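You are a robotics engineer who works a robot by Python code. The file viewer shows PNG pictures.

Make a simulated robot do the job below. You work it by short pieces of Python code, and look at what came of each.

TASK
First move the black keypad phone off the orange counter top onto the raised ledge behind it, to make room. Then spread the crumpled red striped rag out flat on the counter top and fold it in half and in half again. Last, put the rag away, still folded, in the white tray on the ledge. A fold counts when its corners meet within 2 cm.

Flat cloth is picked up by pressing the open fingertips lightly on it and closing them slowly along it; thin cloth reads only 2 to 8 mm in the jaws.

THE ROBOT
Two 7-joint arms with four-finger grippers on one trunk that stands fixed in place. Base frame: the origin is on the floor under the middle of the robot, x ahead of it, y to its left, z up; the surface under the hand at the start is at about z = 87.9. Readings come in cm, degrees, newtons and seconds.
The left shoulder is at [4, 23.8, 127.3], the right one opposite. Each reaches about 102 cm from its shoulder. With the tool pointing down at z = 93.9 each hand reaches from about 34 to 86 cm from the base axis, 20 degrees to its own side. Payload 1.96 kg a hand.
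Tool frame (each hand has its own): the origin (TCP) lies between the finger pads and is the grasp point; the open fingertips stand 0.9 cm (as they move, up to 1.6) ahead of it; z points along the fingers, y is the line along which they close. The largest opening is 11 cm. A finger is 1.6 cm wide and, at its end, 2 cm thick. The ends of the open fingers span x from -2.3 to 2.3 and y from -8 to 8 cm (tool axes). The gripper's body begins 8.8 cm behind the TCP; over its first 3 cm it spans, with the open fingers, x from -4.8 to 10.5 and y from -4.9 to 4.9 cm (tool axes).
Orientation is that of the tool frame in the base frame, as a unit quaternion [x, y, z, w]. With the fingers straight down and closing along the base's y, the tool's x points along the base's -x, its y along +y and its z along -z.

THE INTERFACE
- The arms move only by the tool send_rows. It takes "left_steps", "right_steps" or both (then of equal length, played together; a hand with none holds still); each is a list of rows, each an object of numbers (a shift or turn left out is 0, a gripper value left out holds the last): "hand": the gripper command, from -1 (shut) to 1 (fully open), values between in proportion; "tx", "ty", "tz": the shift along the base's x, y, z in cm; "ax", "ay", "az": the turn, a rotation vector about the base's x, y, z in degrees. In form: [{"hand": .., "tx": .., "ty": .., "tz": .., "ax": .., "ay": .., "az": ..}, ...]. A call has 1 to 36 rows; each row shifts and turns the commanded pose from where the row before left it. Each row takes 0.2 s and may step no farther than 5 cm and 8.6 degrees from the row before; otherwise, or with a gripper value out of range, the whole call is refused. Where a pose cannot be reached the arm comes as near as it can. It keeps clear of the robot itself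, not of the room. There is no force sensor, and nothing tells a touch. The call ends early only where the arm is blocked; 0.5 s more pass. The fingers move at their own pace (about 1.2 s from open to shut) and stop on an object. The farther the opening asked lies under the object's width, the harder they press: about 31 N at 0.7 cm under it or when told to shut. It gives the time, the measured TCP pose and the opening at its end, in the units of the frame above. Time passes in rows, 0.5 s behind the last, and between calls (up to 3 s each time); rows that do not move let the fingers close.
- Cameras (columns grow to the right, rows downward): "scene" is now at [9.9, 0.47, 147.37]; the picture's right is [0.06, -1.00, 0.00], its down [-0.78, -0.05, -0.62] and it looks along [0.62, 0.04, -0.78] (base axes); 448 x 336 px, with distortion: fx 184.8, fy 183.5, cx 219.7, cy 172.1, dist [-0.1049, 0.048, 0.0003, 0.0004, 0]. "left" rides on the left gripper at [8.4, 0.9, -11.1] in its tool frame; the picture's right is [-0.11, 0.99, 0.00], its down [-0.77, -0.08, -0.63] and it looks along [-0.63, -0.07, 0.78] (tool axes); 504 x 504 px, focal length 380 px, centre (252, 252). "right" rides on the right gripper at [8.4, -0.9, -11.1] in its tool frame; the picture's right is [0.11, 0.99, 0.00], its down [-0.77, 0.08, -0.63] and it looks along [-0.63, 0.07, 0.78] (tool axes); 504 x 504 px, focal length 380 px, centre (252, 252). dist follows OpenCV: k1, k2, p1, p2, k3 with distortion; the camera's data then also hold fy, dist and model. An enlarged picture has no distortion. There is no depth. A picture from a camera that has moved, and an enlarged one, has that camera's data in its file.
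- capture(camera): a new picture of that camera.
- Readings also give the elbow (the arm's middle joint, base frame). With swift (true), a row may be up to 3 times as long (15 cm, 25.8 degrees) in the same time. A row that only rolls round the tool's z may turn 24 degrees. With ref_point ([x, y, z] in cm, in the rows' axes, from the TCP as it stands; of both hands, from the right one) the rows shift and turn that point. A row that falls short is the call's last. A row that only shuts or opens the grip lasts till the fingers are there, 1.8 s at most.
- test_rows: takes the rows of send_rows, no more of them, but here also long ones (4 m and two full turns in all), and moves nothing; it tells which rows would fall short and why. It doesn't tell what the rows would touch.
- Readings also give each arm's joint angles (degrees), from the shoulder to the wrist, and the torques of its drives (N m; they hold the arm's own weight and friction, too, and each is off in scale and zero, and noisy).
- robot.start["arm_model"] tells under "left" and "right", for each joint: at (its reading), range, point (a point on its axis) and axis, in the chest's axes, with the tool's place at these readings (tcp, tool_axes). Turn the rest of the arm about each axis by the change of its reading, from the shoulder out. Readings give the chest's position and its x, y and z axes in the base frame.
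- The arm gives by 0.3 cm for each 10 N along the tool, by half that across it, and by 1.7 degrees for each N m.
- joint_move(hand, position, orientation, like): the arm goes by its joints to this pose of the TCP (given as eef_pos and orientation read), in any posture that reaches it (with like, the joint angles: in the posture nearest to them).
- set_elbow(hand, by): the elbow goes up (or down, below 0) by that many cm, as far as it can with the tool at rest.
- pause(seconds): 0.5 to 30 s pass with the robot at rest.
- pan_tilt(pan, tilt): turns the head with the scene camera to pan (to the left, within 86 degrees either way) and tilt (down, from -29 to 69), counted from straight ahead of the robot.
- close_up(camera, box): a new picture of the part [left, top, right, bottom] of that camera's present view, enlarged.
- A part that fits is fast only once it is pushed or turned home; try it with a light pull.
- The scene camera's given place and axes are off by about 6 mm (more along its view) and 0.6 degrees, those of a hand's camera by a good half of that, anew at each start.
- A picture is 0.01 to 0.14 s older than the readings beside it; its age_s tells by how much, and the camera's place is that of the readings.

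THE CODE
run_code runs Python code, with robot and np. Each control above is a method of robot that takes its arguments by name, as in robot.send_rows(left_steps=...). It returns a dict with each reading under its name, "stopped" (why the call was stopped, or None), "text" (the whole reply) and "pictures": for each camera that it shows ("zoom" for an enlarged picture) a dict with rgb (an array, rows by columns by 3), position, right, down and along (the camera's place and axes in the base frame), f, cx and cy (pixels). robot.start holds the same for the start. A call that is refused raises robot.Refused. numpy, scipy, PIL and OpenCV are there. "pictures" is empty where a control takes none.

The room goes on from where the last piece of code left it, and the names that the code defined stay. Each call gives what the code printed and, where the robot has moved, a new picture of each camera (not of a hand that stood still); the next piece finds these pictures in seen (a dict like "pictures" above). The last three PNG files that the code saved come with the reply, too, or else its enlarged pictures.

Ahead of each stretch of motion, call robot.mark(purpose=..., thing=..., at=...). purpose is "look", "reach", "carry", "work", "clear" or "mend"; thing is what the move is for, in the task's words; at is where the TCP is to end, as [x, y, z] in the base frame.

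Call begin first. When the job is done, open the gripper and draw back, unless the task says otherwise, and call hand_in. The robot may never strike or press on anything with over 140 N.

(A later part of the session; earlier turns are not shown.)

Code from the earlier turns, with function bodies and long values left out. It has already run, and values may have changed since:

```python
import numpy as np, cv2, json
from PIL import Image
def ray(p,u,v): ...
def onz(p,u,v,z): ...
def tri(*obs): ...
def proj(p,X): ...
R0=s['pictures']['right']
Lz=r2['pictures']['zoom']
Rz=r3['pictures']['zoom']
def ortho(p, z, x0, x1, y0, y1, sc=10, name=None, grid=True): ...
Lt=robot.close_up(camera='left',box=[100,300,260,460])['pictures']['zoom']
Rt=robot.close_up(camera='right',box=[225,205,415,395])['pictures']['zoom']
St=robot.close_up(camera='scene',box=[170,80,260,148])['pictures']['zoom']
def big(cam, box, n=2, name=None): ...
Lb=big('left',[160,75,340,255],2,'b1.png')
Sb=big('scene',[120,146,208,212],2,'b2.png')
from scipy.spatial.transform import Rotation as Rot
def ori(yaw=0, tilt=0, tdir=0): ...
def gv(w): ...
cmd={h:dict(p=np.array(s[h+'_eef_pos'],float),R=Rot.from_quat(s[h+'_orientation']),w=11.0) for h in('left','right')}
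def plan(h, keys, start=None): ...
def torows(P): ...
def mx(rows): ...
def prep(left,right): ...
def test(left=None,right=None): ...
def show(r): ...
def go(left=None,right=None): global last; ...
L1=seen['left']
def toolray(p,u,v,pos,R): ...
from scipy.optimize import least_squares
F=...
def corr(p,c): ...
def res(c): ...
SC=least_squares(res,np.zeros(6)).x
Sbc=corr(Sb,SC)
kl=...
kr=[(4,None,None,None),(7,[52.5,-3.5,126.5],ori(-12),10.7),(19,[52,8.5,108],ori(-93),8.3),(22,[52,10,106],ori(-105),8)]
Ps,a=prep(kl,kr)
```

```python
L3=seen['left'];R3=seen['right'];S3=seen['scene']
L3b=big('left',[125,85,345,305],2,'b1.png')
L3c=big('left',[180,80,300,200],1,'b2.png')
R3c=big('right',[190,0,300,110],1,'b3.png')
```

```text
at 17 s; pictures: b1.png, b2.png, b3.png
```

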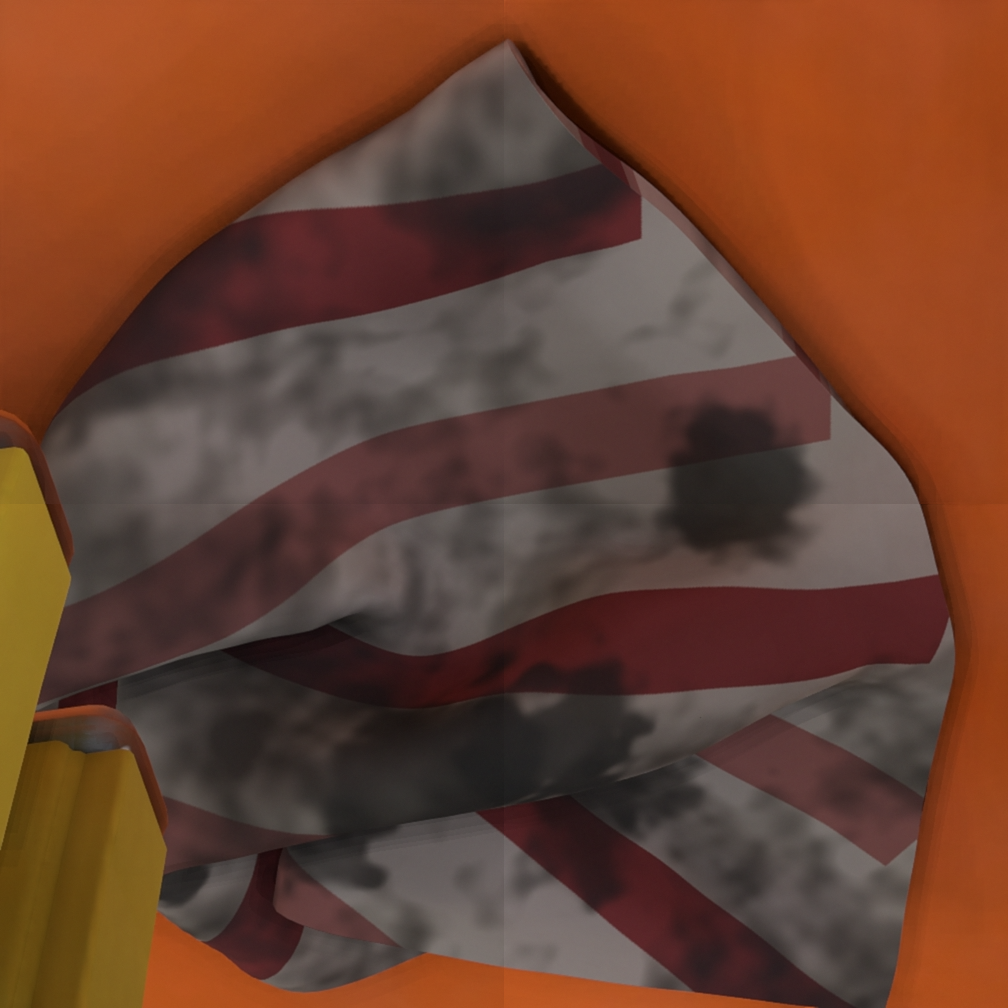

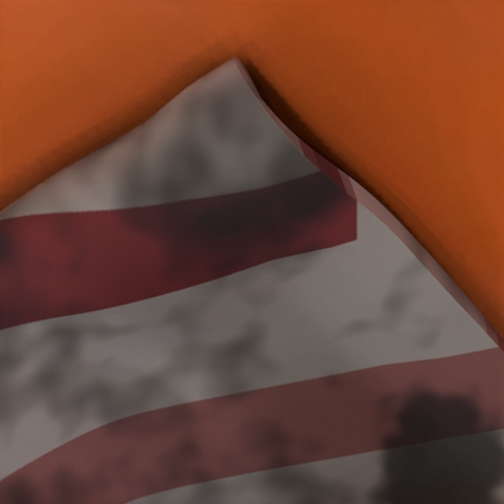

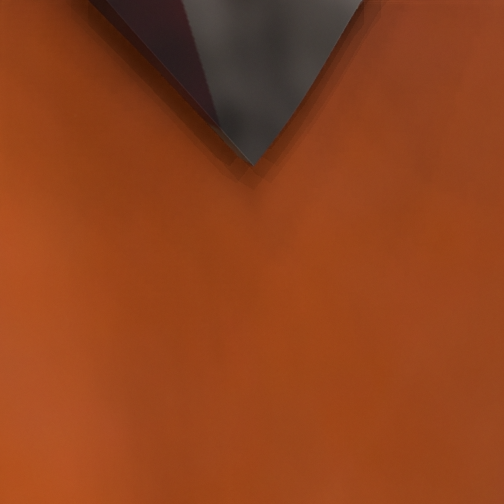

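```python
print('D1cap',tri((L3b,641,237),(Lb,713,815),(Sbc,370,163)))
print('P1cap',tri((L3b,830,438),(Lb,517,823),(Sbc,497,173)))
print('D2cap',tri((L3b,928,662),(Lb,318,802),(Sbc,612,200)))
print('P2cap',tri((L3b,886,864),(Lb,153,703),(Sbc,684,268)))
print('A',tri((R3c,254,165),(Lb,28,664),(Sbc,736,299)),tri((R3c,254,165),(L3,319,304)))
print('B',onz(L3b,509,40,87.8),onz(L3b,509,40,88.5))
print('keyring',tri((R3,461,62),(Rz,225,50),(Lz,53,445)),'keytip',tri((R3,371,121),(R0,333,115)),tri((R3,450,152),(R0,298,157)))
ortho(L3b,88,44,66,12,40,32,'o1.png');ortho(Lb,88.5,38,64,10,40,32,'o2.png');
```

```text
D1cap (array([59.18, 31.21, 88.68]), [0.36, 0.18, 0.18])
P1cap (array([59.3 , 25.79, 88.17]), [0.31, 0.24, 0.07])
D2cap (array([57.94, 20.43, 88.32]), [0.25, 0.26, 0.06])
P2cap (array([54.27, 16.62, 88.52]), [0.25, 0.28, 0.07])
A (array([52.09, 13.98, 89.41]), [0.19, 0.24, 0.07]) (array([52.18, 13.74, 89.59]), [0.21, 0.21])
B [59.61 34.52 87.8 ] [59.76 34.65 88.5 ]
keyring (array([66.49,  9.89, 88.04]), [0.23, 0.06, 0.18]) keytip (array([60.44,  6.62, 88.62]), [0.03, 0.03]) (array([66.77,  3.11, 88.61]), [0.03, 0.03])
at 17 s; pictures: o1.png, o2.png
```

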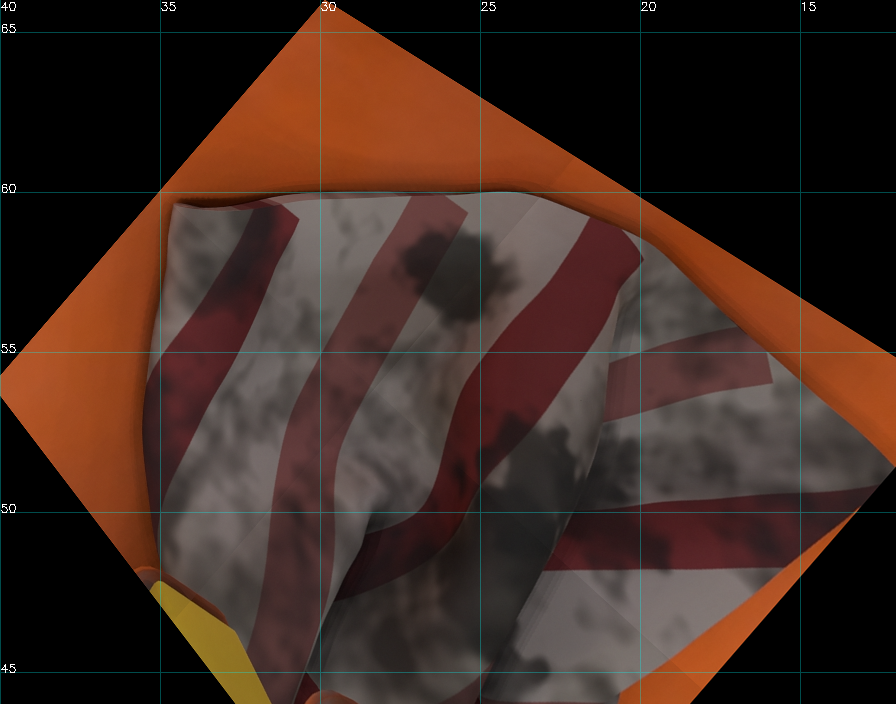

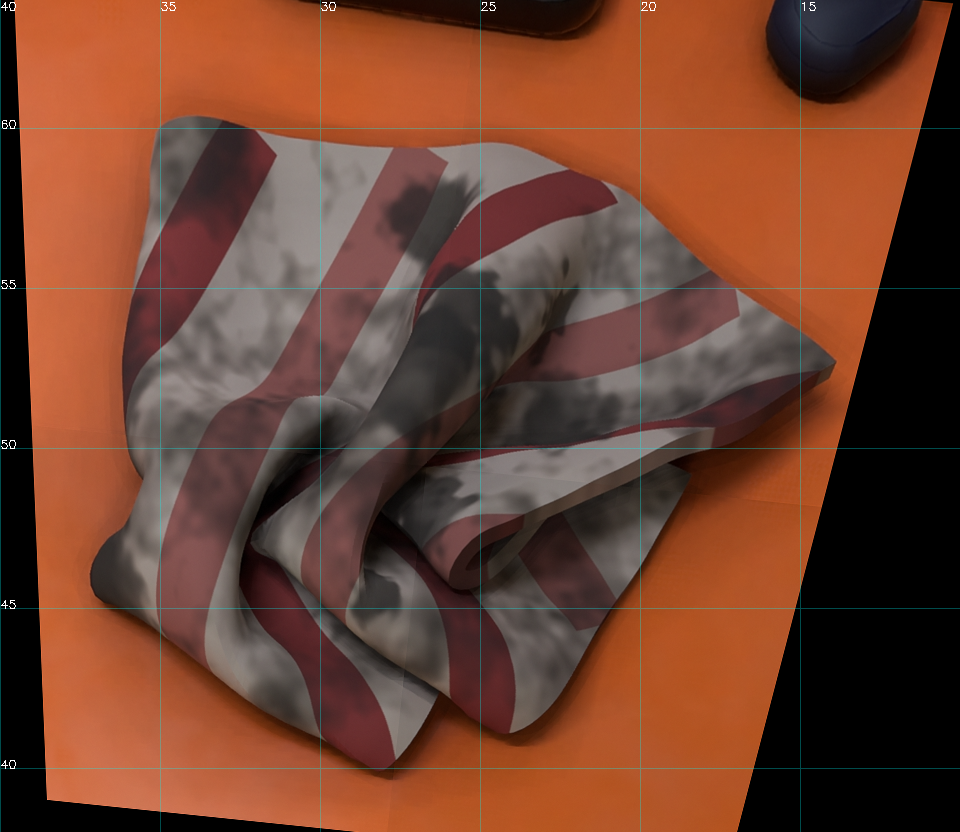

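```python
big('scene',[105,85,175,150],2,'b1.png');big('scene',[165,115,235,175],2,'b2.png')
kl=[(8,[57.2,32.3,92.3],ori(270),4.2)]
kr=[(8,[53.0,15.7,92.3],ori(-80),6.6)]
test(left=kl,right=kr);
```

```text
{'left_steps': (8, (np.float64(2.61), np.float64(6.43))), 'right_steps': (8, (np.float64(2.73), np.float64(4.59)))}
every row is in reach
at 17 s; pictures: scene, b1.png, b2.png
```

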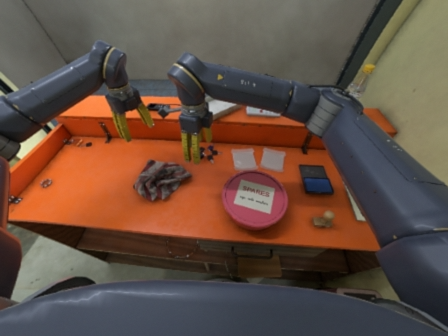

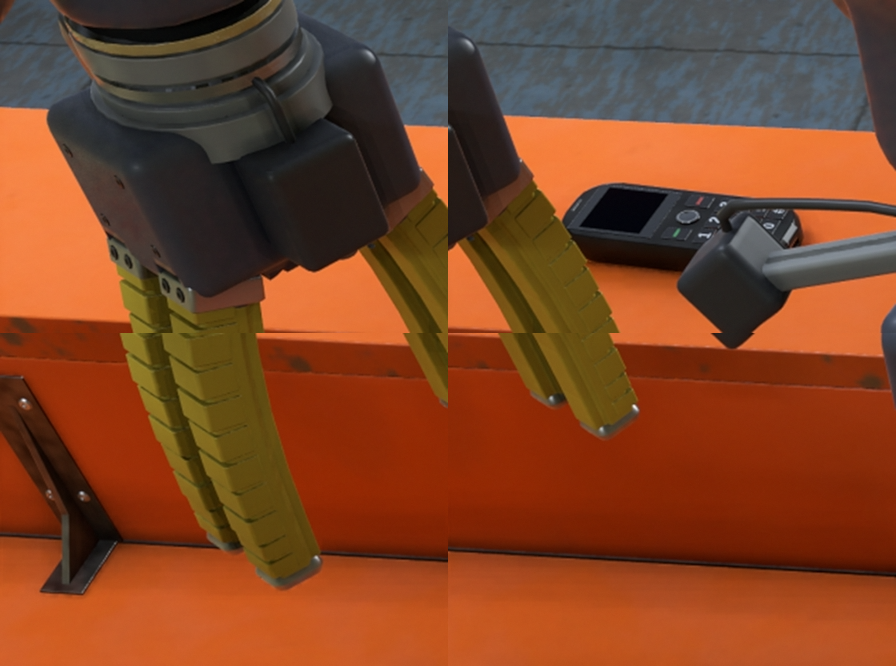

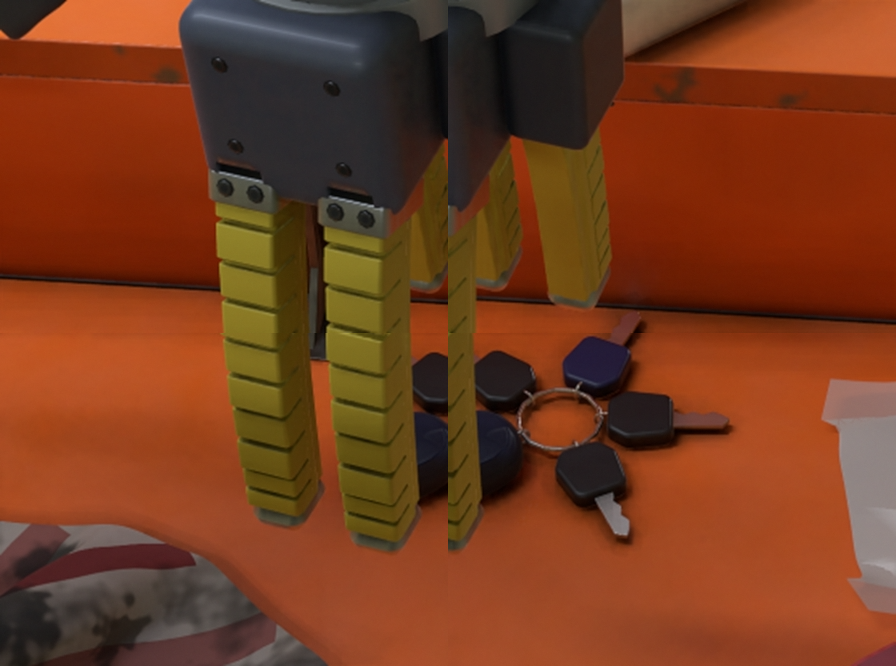

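```python
robot.mark(purpose='reach',thing='red striped rag',at=[57.3,32.3,89.3])
kl=[(8,[57.3,32.3,92.3],ori(270),3.8)]
r=go(left=kl,right=kr)
print(r['left_joint torques'],r['right_joint torques'])
z=robot.close_up(camera='scene',box=[130,120,210,200])['pictures']['zoom']
```

```text
left [57.32, 32.44, 92.44] err [0.02 0.14 0.14] [0.24 0.08 0.16] open 3.93 q [60.3, 49.2, -65.0, 101.7, -148.0, 117.6, 97.9] elbow [31.74, 55.54, 113.16]
right [53.04, 15.59, 92.28] err [ 0.04 -0.11 -0.02] [-0.24 -0.1  -0.02] open 6.66 q [74.9, -3.1, -88.6, 81.7, -140.9, 109.8, -50.8] elbow [46.4, -18.15, 115.86]
stopped None t 19.1
[27.56, 7.72, 11.31, 3.4, -0.27, 0.42, -0.04] [28.52, -1.69, 12.85, 1.74, -0.18, -0.18, 0.09]
at 19 s; pictures: scene, right, left, 053_zoom.png
```

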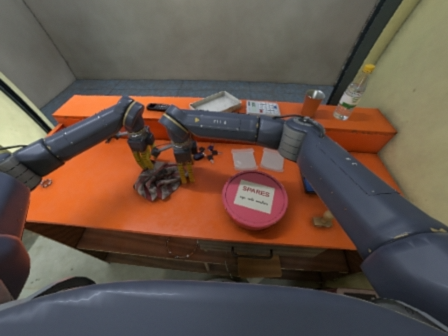

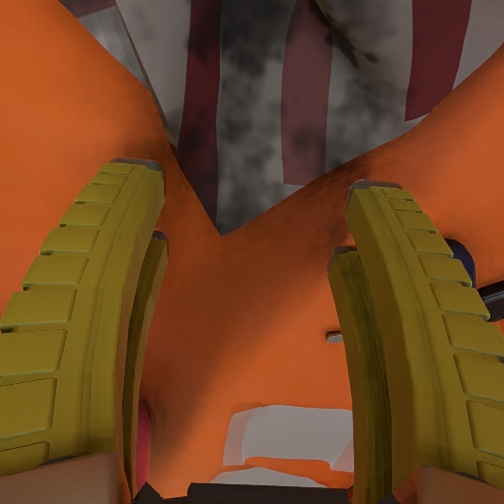

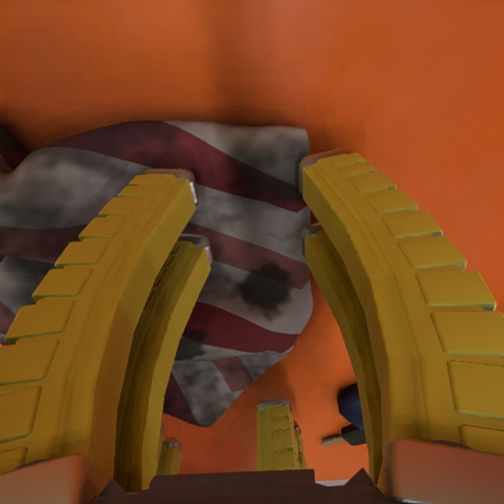

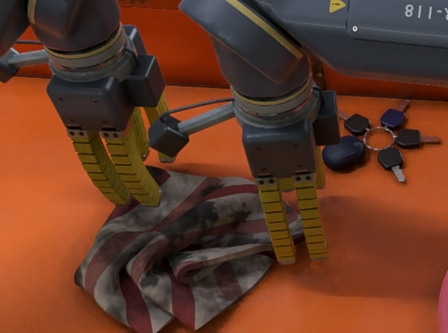

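```python
L4=seen['left'];R4=seen['right']
print('A',tri((R4,222,236),(R3c,254,165)),tri((R4,222,236),(L4,208,427)),tri((R4,222,236),(Lb,28,664)))
print('P2cap',tri((R4,283,184),(L3b,886,864)),'D2cap',tri((R4,405,120),(L3b,928,662)))
print('B',tri((L4,305,128),(L3b,509,40)),'D1cap',tri((L4,297,212),(L3b,641,237)))
print('keytip',tri((R4,325,337),(R3,371,121)), 'paper',tri((R4,224,459),(R0,269,156)),tri((R4,227,415),(R0,268,79)))
def marktips(im,z,x1,y1,sc,p,R,w):
    for sy in(-1,1):
        for sx in(-1,1):
            q=[p+R.apply([sx*a,sy*b,0]) for a,b in((0.7,w/2),(2.3,w/2),(2.3,w/2+2),(0.7,w/2+2))]
            cv2.polylines(im,[np.array([[(y1-k[1])*sc,(x1-k[0])*sc] for k in q],np.int32)],True,(0,255,0),1)
    return im
im=ortho(R4,88.5,44,62,8,26,35);Image.fromarray(marktips(im,88,62,26,35,cmd['right']['p'],cmd['right']['R'],6.6)).save('o1.png')
im=ortho(L4,88.3,48,66,22,40,35);Image.fromarray(marktips(im,88,66,40,35,cmd['left']['p'],cmd['left']['R'],3.9)).save('o2.png')
```

```text
A (array([52.16, 13.98, 90.15]), [0.14, 0.14]) (array([52.19, 13.95, 89.9 ]), [0.15, 0.15]) (array([52.14, 14.15, 89.94]), [0.29, 0.29])
P2cap (array([54.37, 16.43, 88.68]), [0.01, 0.01]) D2cap (array([58.07, 20.35, 88.6 ]), [0.01, 0.01])
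B (array([59.65, 34.58, 87.8 ]), [0.08, 0.08]) D1cap (array([59.2 , 30.69, 88.06]), [0.01, 0.01])
keytip (array([60.59,  6.45, 88.12]), [0.06, 0.06]) paper (array([60.01, -1.82, 94.37]), [4.07, 4.07]) (array([56.63, -2.56, 89.36]), [0.13, 0.13])
at 19 s; pictures: o1.png, o2.png
```

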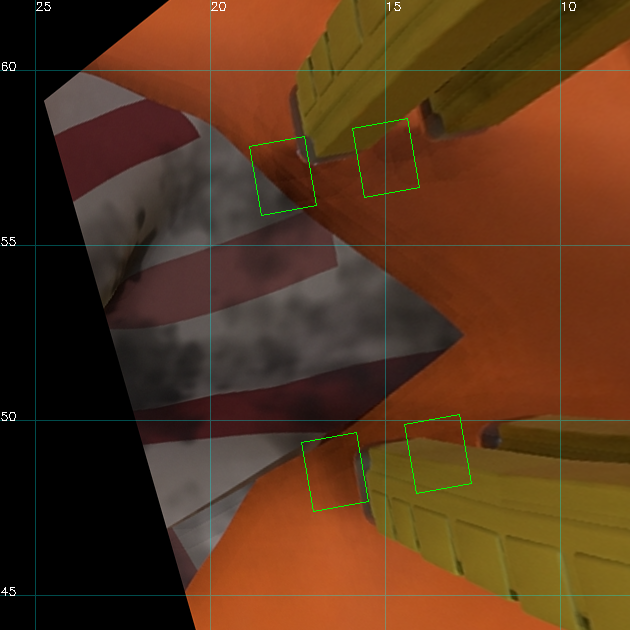

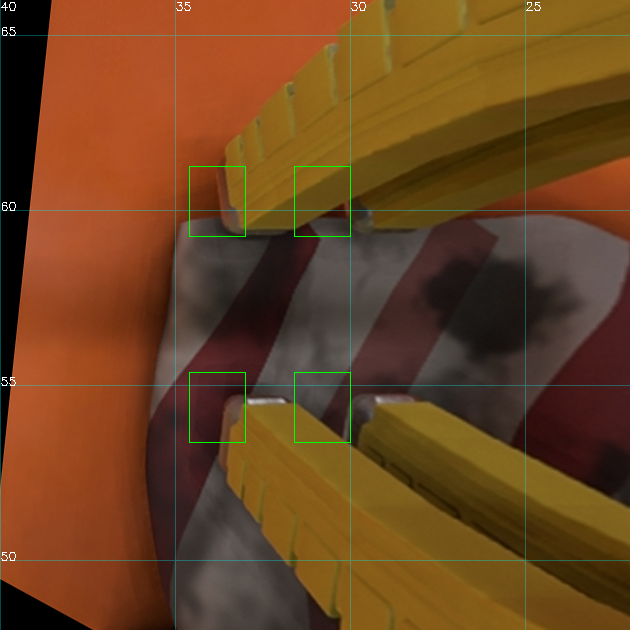

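```python
r=go(left=[(4,[57.0,32.2,89.1],None,None)],right=[(4,[53.0,16.1,89.2],None,None)])
print(r['left_joint torques'],r['right_joint torques'])
z=robot.close_up(camera='scene',box=[130,120,210,200])['pictures']['zoom']
```

```text
left [57.07, 32.37, 89.76] err [0.07 0.17 0.66] [0.41 0.24 0.16] open 4.0 q [57.6, 48.6, -64.9, 100.6, -148.8, 115.0, 98.6] elbow [31.37, 54.94, 111.62]
right [53.02, 16.07, 89.64] err [ 0.02 -0.03  0.44] [ 0.04 -0.48 -0.34] open 6.69 q [72.0, -3.6, -88.6, 79.8, -143.4, 108.4, -51.1] elbow [45.66, -17.66, 114.03]
stopped None t 20.1
[20.4, 6.3, 5.47, 2.82, -0.26, 0.01, 0.01] [23.67, -2.65, 10.33, 2.93, 0.22, 0.04, 0.03]
at 20 s; pictures: scene, right, left, 056_zoom.png
```

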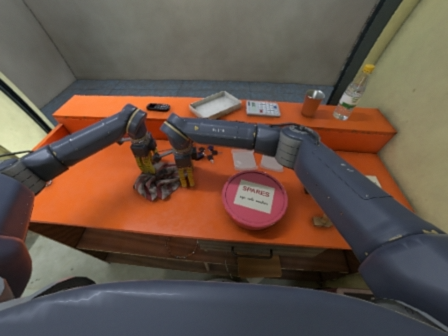

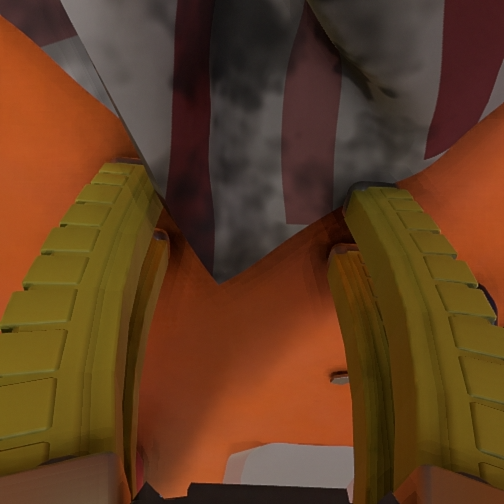

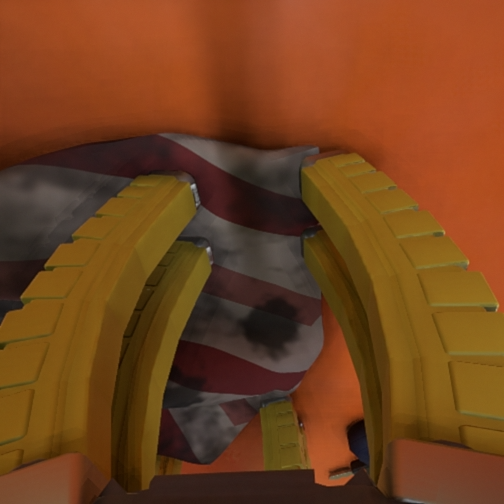

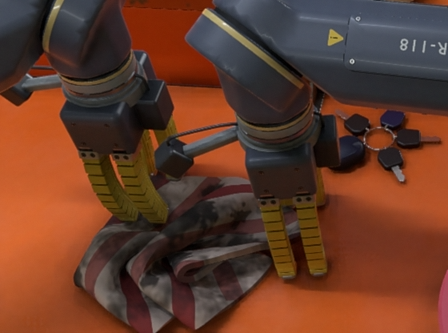

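```python
r=go(left=[(2,[57.0,32.2,89.35],None,3.0),(8,None,None,0),(9,None,None,0)],right=[(2,[53.0,16.1,89.5],None,5.2),(8,[53.0,16.1,89.6],None,0),(9,None,None,0)])
print(r['left_joint torques'],r['right_joint torques'])
z=robot.close_up(camera='scene',box=[130,120,210,200])['pictures']['zoom']
```

```text
left [56.94, 32.34, 89.53] err [-0.06  0.14  0.18] [-0.08  0.24  0.  ] open 0.84 q [57.3, 48.7, -64.7, 100.7, -148.6, 114.8, 98.8] elbow [31.04, 55.17, 111.56]
right [52.85, 16.05, 89.56] err [-0.15 -0.05 -0.04] [ 0.01 -0.16 -0.02] open 0.12 q [72.1, -3.5, -88.7, 80.2, -143.0, 108.4, -51.2] elbow [46.1, -18.16, 113.94]
stopped None t 33.0
[24.54, 7.7, 9.24, 3.16, -0.26, 0.05, -0.1] [27.77, -3.1, 11.71, 2.91, 0.01, -0.13, -0.02]
at 33 s; pictures: scene, right, left, 059_zoom.png
```

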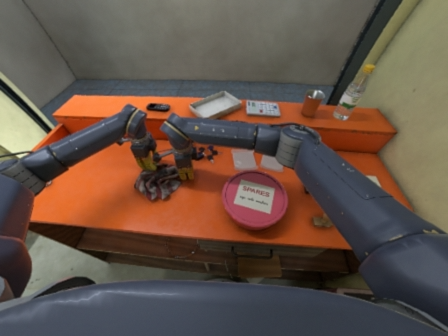

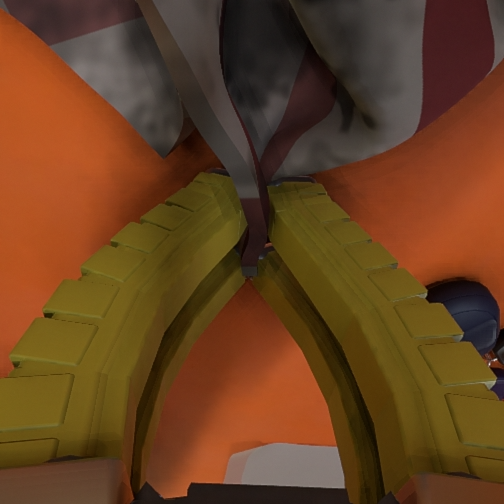

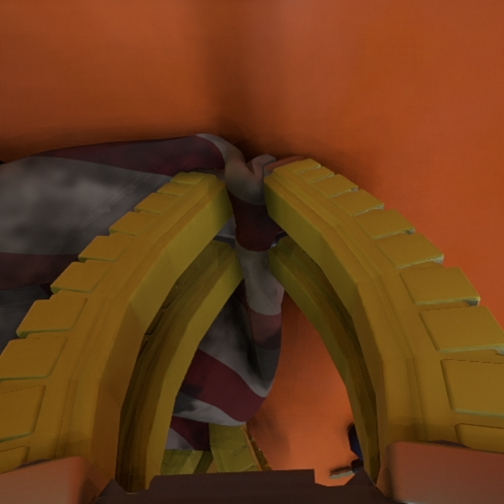

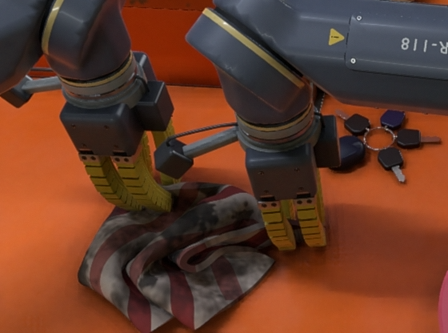

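```python
robot.mark(purpose='work',thing='red striped rag',at=[42,38.2,115])
kl=[(6,[53,34.5,98],None,0),(16,[42,38.2,115],ori(270),0)]
kr=[(6,[51,16.2,98],ori(-84),0),(16,[42,17.8,115],ori(-90),0)]
test(left=kl,right=kr)
r=go(left=kl,right=kr)
z=robot.close_up(camera='scene',box=[60,80,240,240])['pictures']['zoom']
```

```text
{'left_steps': (16, (np.float64(2.75), np.float64(0.0))), 'right_steps': (16, (np.float64(2.58), np.float64(0.87)))}
every row is in reach
left [41.91, 38.16, 114.8] err [-0.09 -0.04 -0.2 ] [-0.08  0.24  0.  ] open 0.75 q [80.0, 68.9, -59.0, 127.0, -134.0, 141.1, 94.4] elbow [22.58, 64.03, 125.78]
right [41.91, 17.78, 114.87] err [-0.09 -0.02 -0.13] [ 0.08  0.08 -0.16] open 0.04 q [91.3, -7.1, -75.3, 97.5, -134.5, 131.2, -32.6] elbow [47.52, -15.33, 129.34]
stopped None t 36.8
at 37 s; pictures: scene, right, left, 063_zoom.png
```

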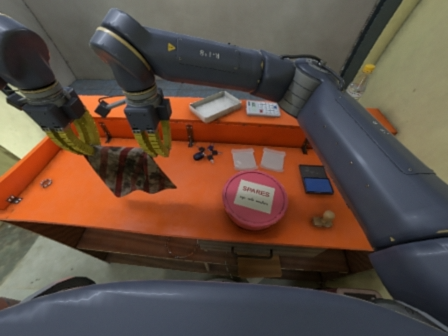

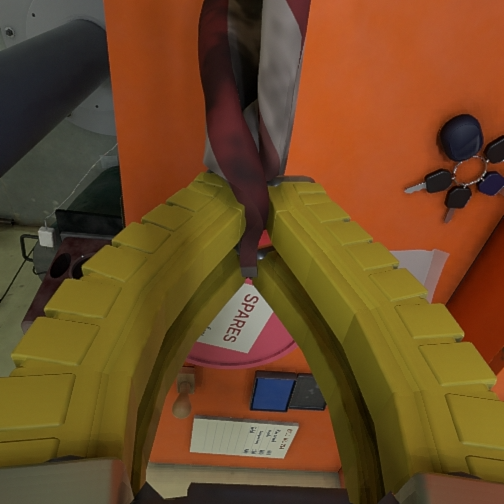

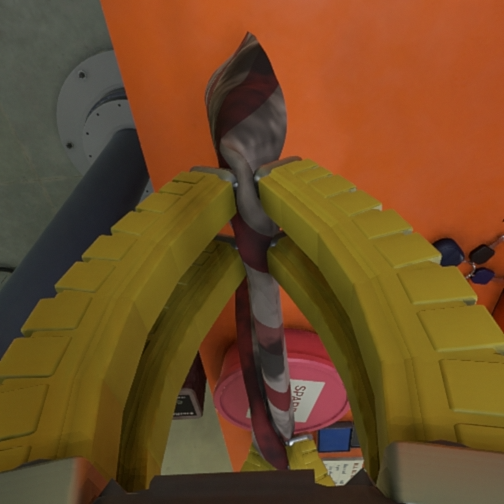

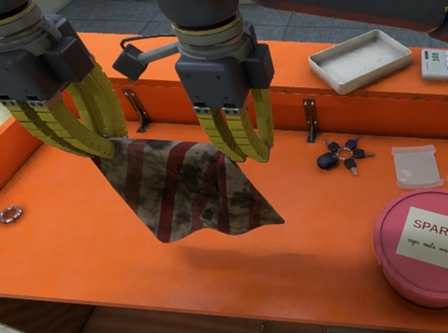

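```python
L5=seen['left'];R5=seen['right'];S5=seen['scene']
z=robot.close_up(camera='scene',box=[75,125,185,208])['pictures']['zoom'];Z5=corr(z,SC)
Image.fromarray(z['rgb']).resize((896,666),Image.LANCZOS).save('b1.png')
L5b=big('left',[130,10,370,250],2,'b2.png')
R5b=big('right',[130,0,370,240],2,'b3.png')
```

```text
at 39 s; pictures: b1.png, b2.png, b3.png
```

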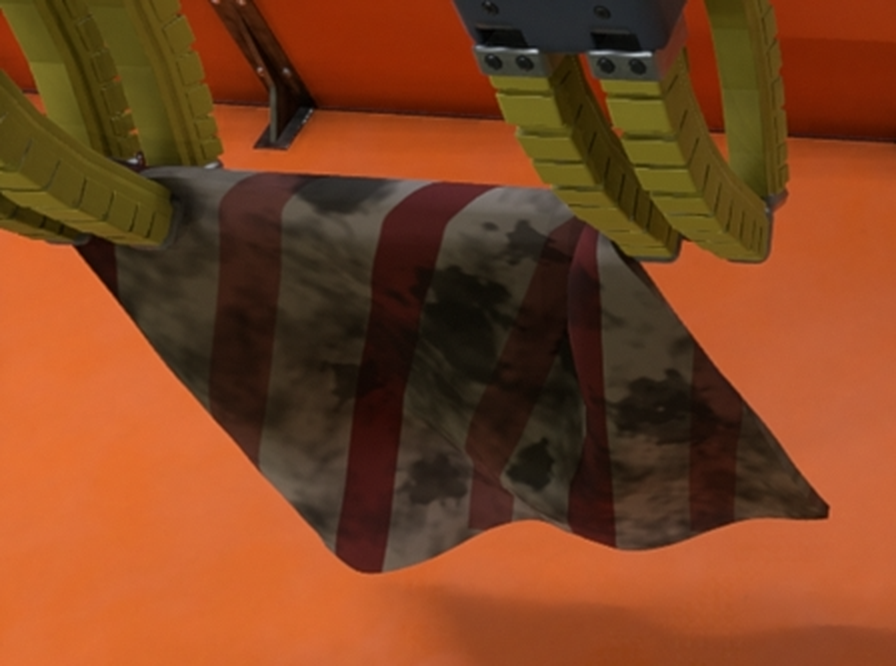

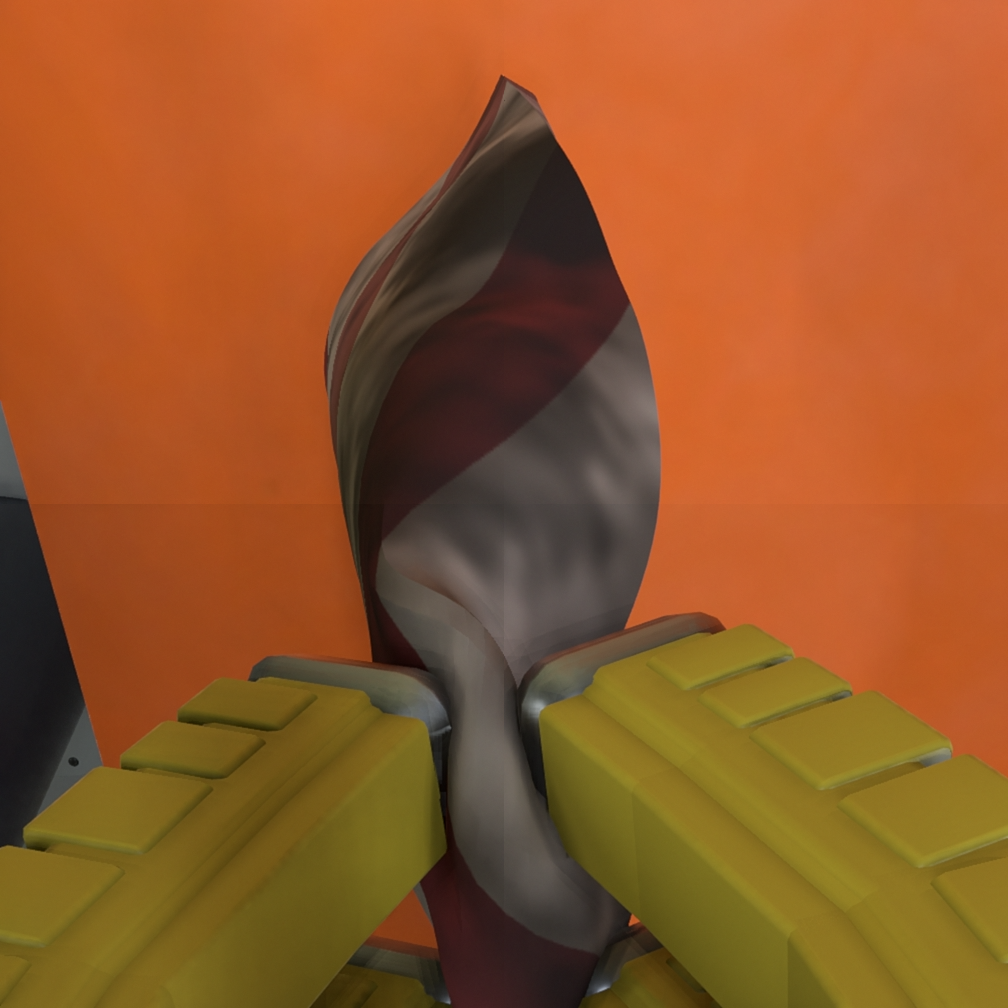

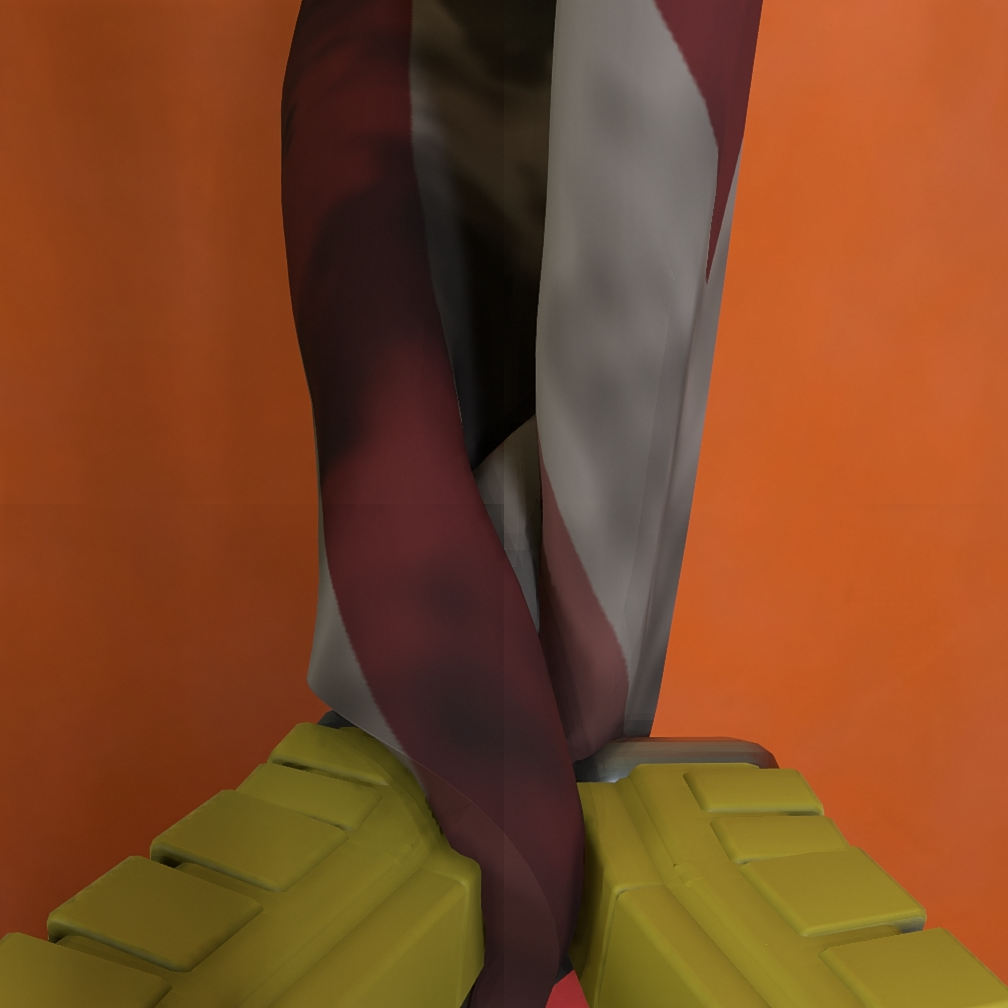

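```python
def onx(p,u,v,x):
    o,d=ray(p,u,v); return o+d*(x-o[0])/d[0]
print('C',tri((Z5,175,284),(L5b,503,76)))
for x in(40,41,42,43): print(x,onx(Z5,414,256,x),onx(Z5,175,284,x),onx(Z5,312,274,x),onx(Z5,262,259,x))
print(onx(Z5,170,89,42))
```

```text
C (array([41.4 , 41.41, 89.12]), [0.65, 0.65])
40 [40.   16.54 97.95] [40.   40.65 90.67] [40.   26.52 93.97] [40.   30.31 96.09]
41 [41.   17.06 96.33] [41.   41.96 88.81] [41.   27.37 92.22] [41.   31.28 94.41]
42 [42.   17.59 94.7 ] [42.   43.27 86.96] [42.   28.22 90.47] [42.   32.25 92.73]
43 [43.   18.11 93.08] [43.   44.57 85.1 ] [43.   29.06 88.72] [43.   33.22 91.05]
[ 42.    30.63 114.5 ]
at 39 s; pictures: none, as the robot has not moved
```

```python
robot.mark(purpose='work',thing='red striped rag',at=[60.5,41.2,90.4])
kl=[(6,[34.5,41.2,115],None,0),(11,[40.5,41.2,110.8],None,0),(17,[50,41.2,101],None,0),(22,[57,41.2,93.5],None,0),(26,[60.5,41.2,90.3],None,0)]
kr=[(6,[34.0,21.1,114],ori(-78),0),(11,[40,21.4,109],ori(-60),0),(17,[49.5,21.8,99.8],ori(-40),0),(22,[56.8,22.0,93.2],ori(-28),0),(26,[60.3,22.1,90.3],ori(-25),0)]
test(left=kl,right=kr);
```

```text
{'left_steps': (26, (np.float64(2.46), np.float64(0.0))), 'right_steps': (26, (np.float64(2.34), np.float64(3.91)))}
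every row is in reach
at 39 s; pictures: scene
```

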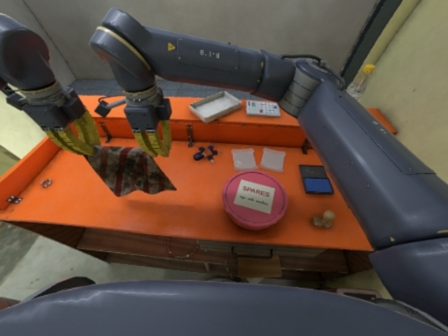

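```python
r=go(left=kl,right=kr)
z=robot.close_up(camera='scene',box=[90,120,220,230])['pictures']['zoom']
Image.fromarray(z['rgb']).resize((896,int(z['rgb'].shape[0]*896/z['rgb'].shape[1])),Image.LANCZOS).save('b1.png')
ortho(corr(z,SC),87.9,28,72,10,55,18,'o1.png');
```

```text
left [60.54, 41.35, 90.47] err [0.04 0.15 0.17] [-0.08  0.24  0.  ] open 0.75 q [60.1, 52.8, -64.9, 89.4, -143.1, 110.2, 87.1] elbow [29.97, 57.18, 114.05]
right [60.25, 21.93, 90.37] err [-0.05 -0.17  0.07] [-0.11  0.02 -0.29] open 0.0 q [78.7, -16.3, -96.1, 51.0, -126.2, 97.3, -116.0] elbow [44.87, -8.13, 118.79]
stopped None t 44.9
at 45 s; pictures: scene, right, left, b1.png, o1.png
```

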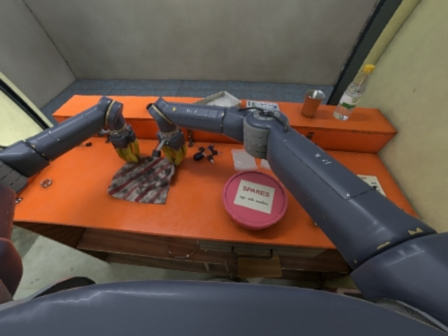

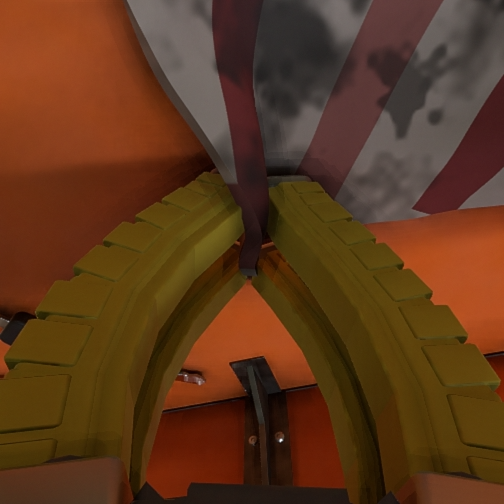

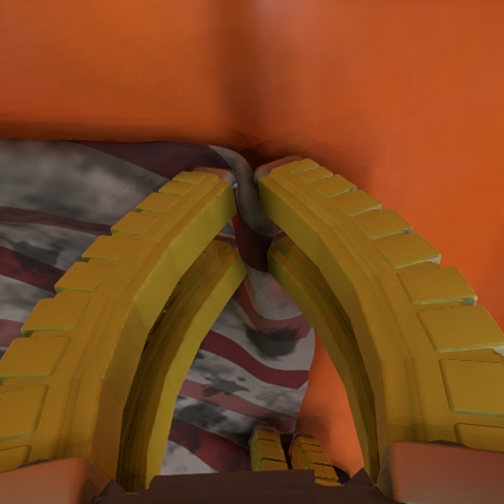

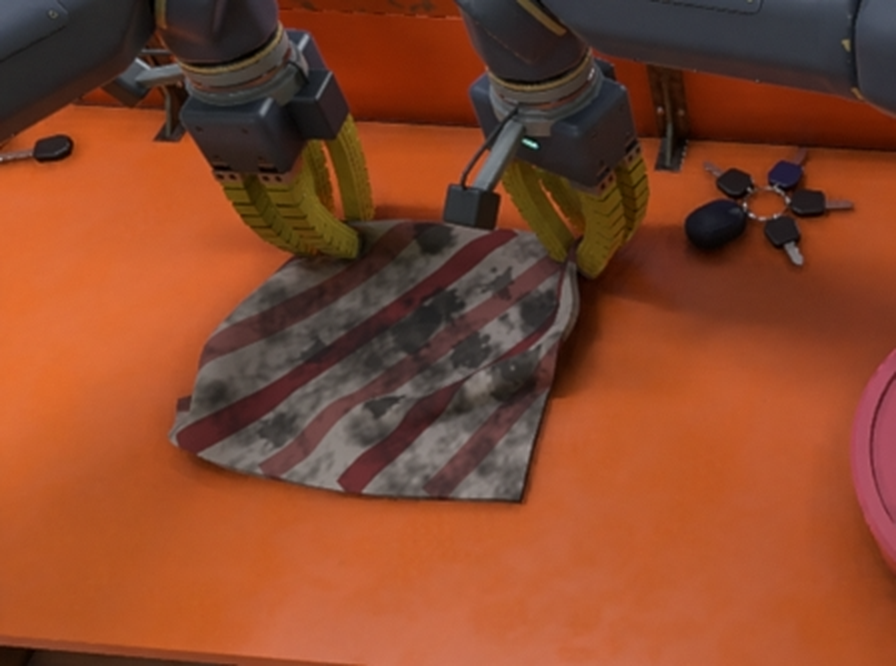

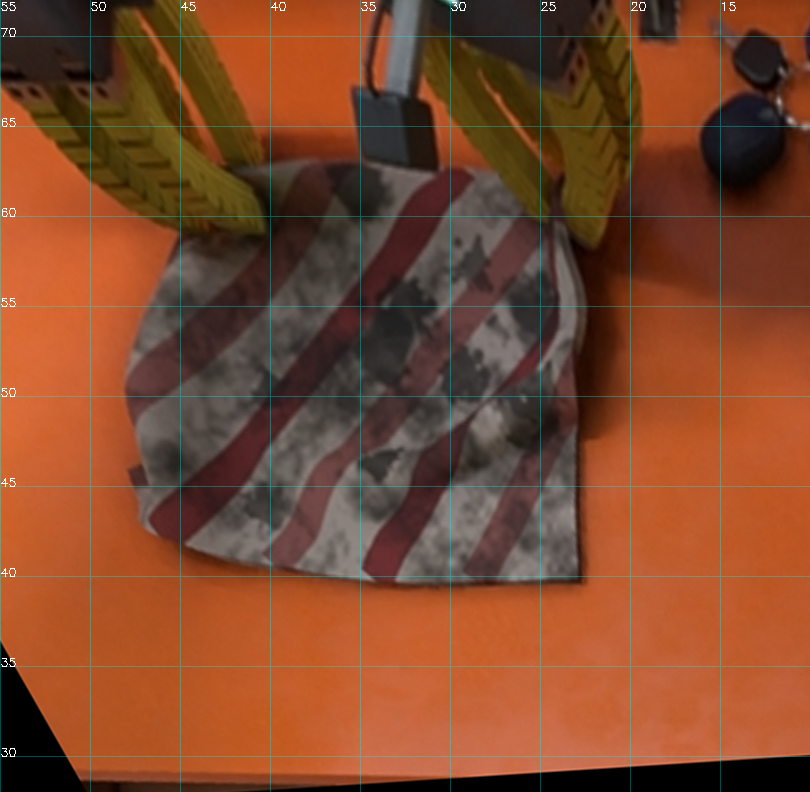

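```python
z=robot.close_up(camera='scene',box=[98,160,158,205])['pictures']['zoom']
Image.fromarray(z['rgb']).resize((896,int(z['rgb'].shape[0]*896/z['rgb'].shape[1])),Image.LANCZOS).save('b1.png')
```

```text
at 46 s; pictures: b1.png
```

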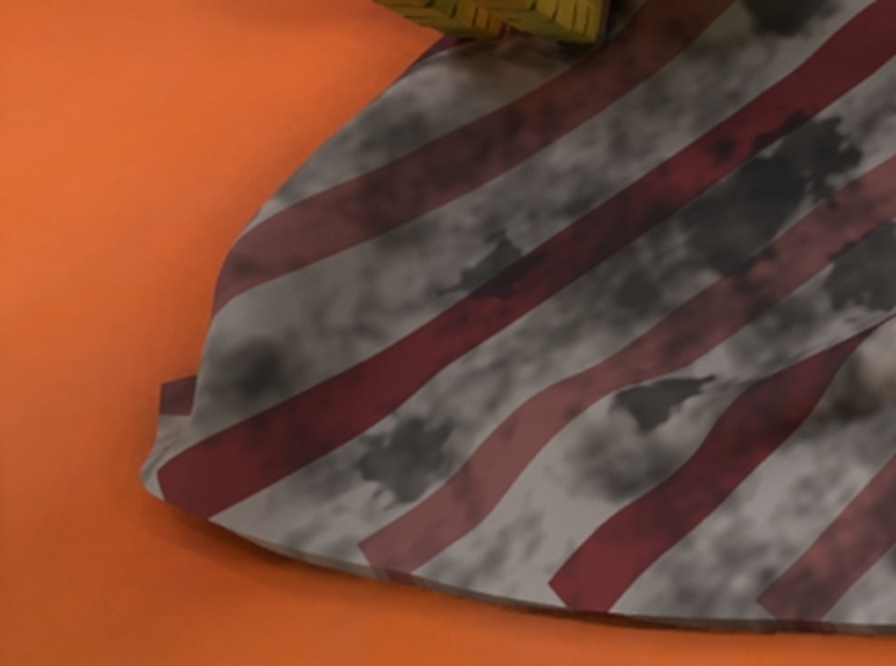

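```python
L6=robot.capture(camera='left')['pictures']['left']
big('left',[0,60,260,320],2,'b2.png')
ortho(L6,89,48,68,30,52,36,'o1.png');
```

```text
at 46 s; pictures: b2.png, o1.png
```

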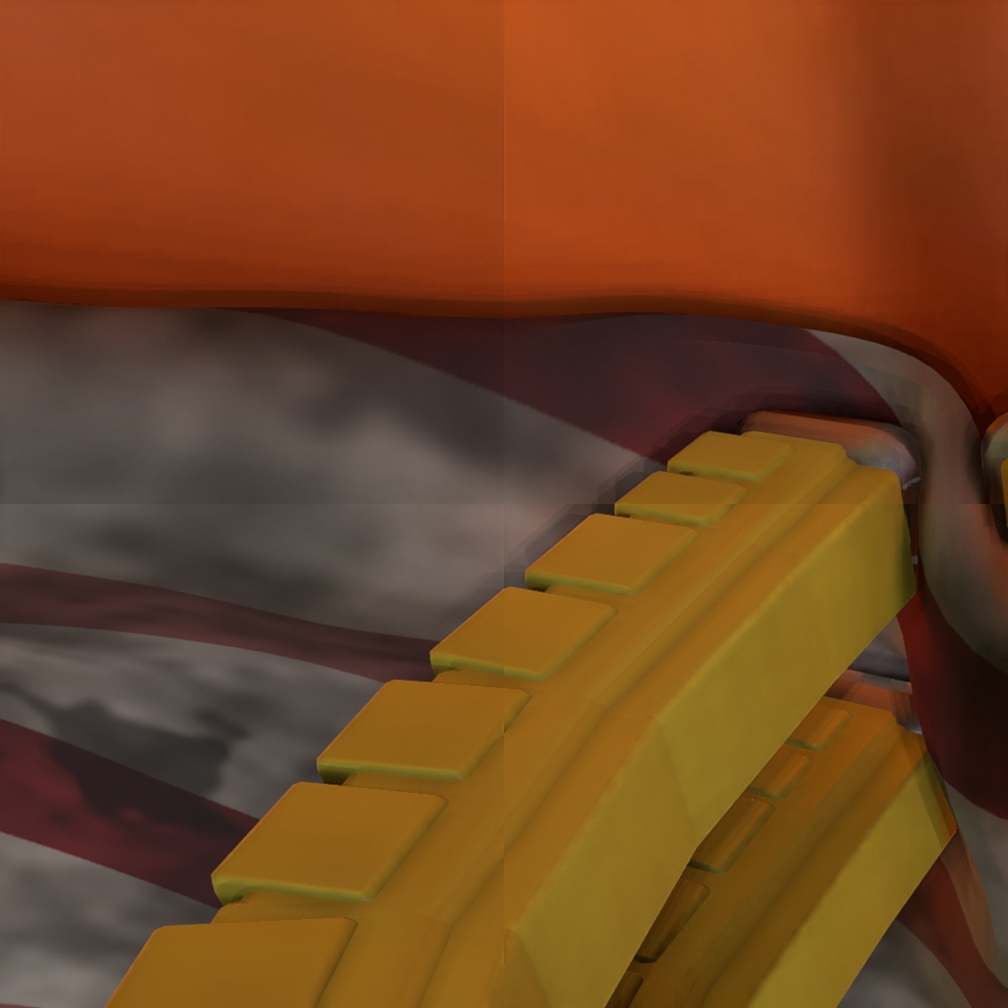

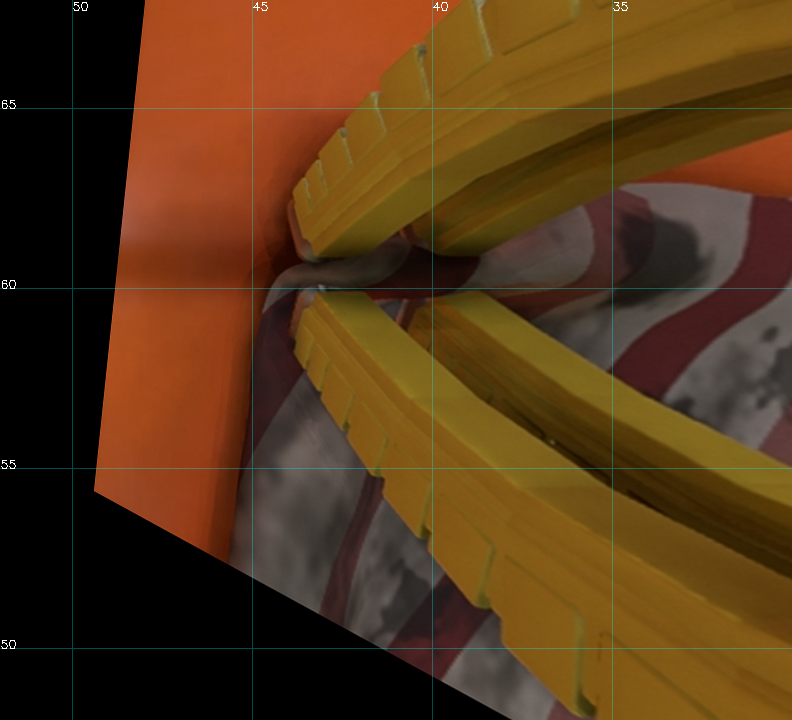

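```python
robot.mark(purpose='clear',thing='red striped rag',at=[62,42,101])
kl=[(3,[60.6,41.3,90.8],None,3.8),(5,[61.2,41.6,93],None,4.2),(11,[62,42,102],None,4.2)]
kr=[(3,[60.4,22.1,90.7],None,3.5),(5,[60.8,21.9,93],None,4.0),(12,[61.5,22,102],ori(-62),4.0)]
r=go(left=kl,right=kr)
def sview(box=[90,125,210,215],reg=(28,72,10,55),z0=87.9):
    z=robot.close_up(camera='scene',box=box)['pictures']['zoom']
    Image.fromarray(z['rgb']).resize((896,int(z['rgb'].shape[0]*896/z['rgb'].shape[1])),Image.LANCZOS).save('b1.png')
    zc=corr(z,SC);ortho(zc,z0,*reg,800/(reg[1]-reg[0]),'o1.png');return zc
Z7=sview()
```

```text
left [62.04, 42.08, 101.99] err [ 0.04  0.08 -0.01] [-0.16  0.16  0.  ] open 4.27 q [73.4, 53.9, -67.9, 89.4, -141.8, 121.9, 81.0] elbow [31.77, 57.86, 120.25]
right [61.43, 21.89, 102.02] err [-0.07 -0.11  0.02] [0.22 0.14 0.15] open 4.13 q [87.3, -15.4, -89.5, 53.0, -127.6, 108.6, -84.5] elbow [45.98, -8.9, 125.32]
stopped None t 50.1
at 50 s; pictures: scene, right, left, b1.png, o1.png
```

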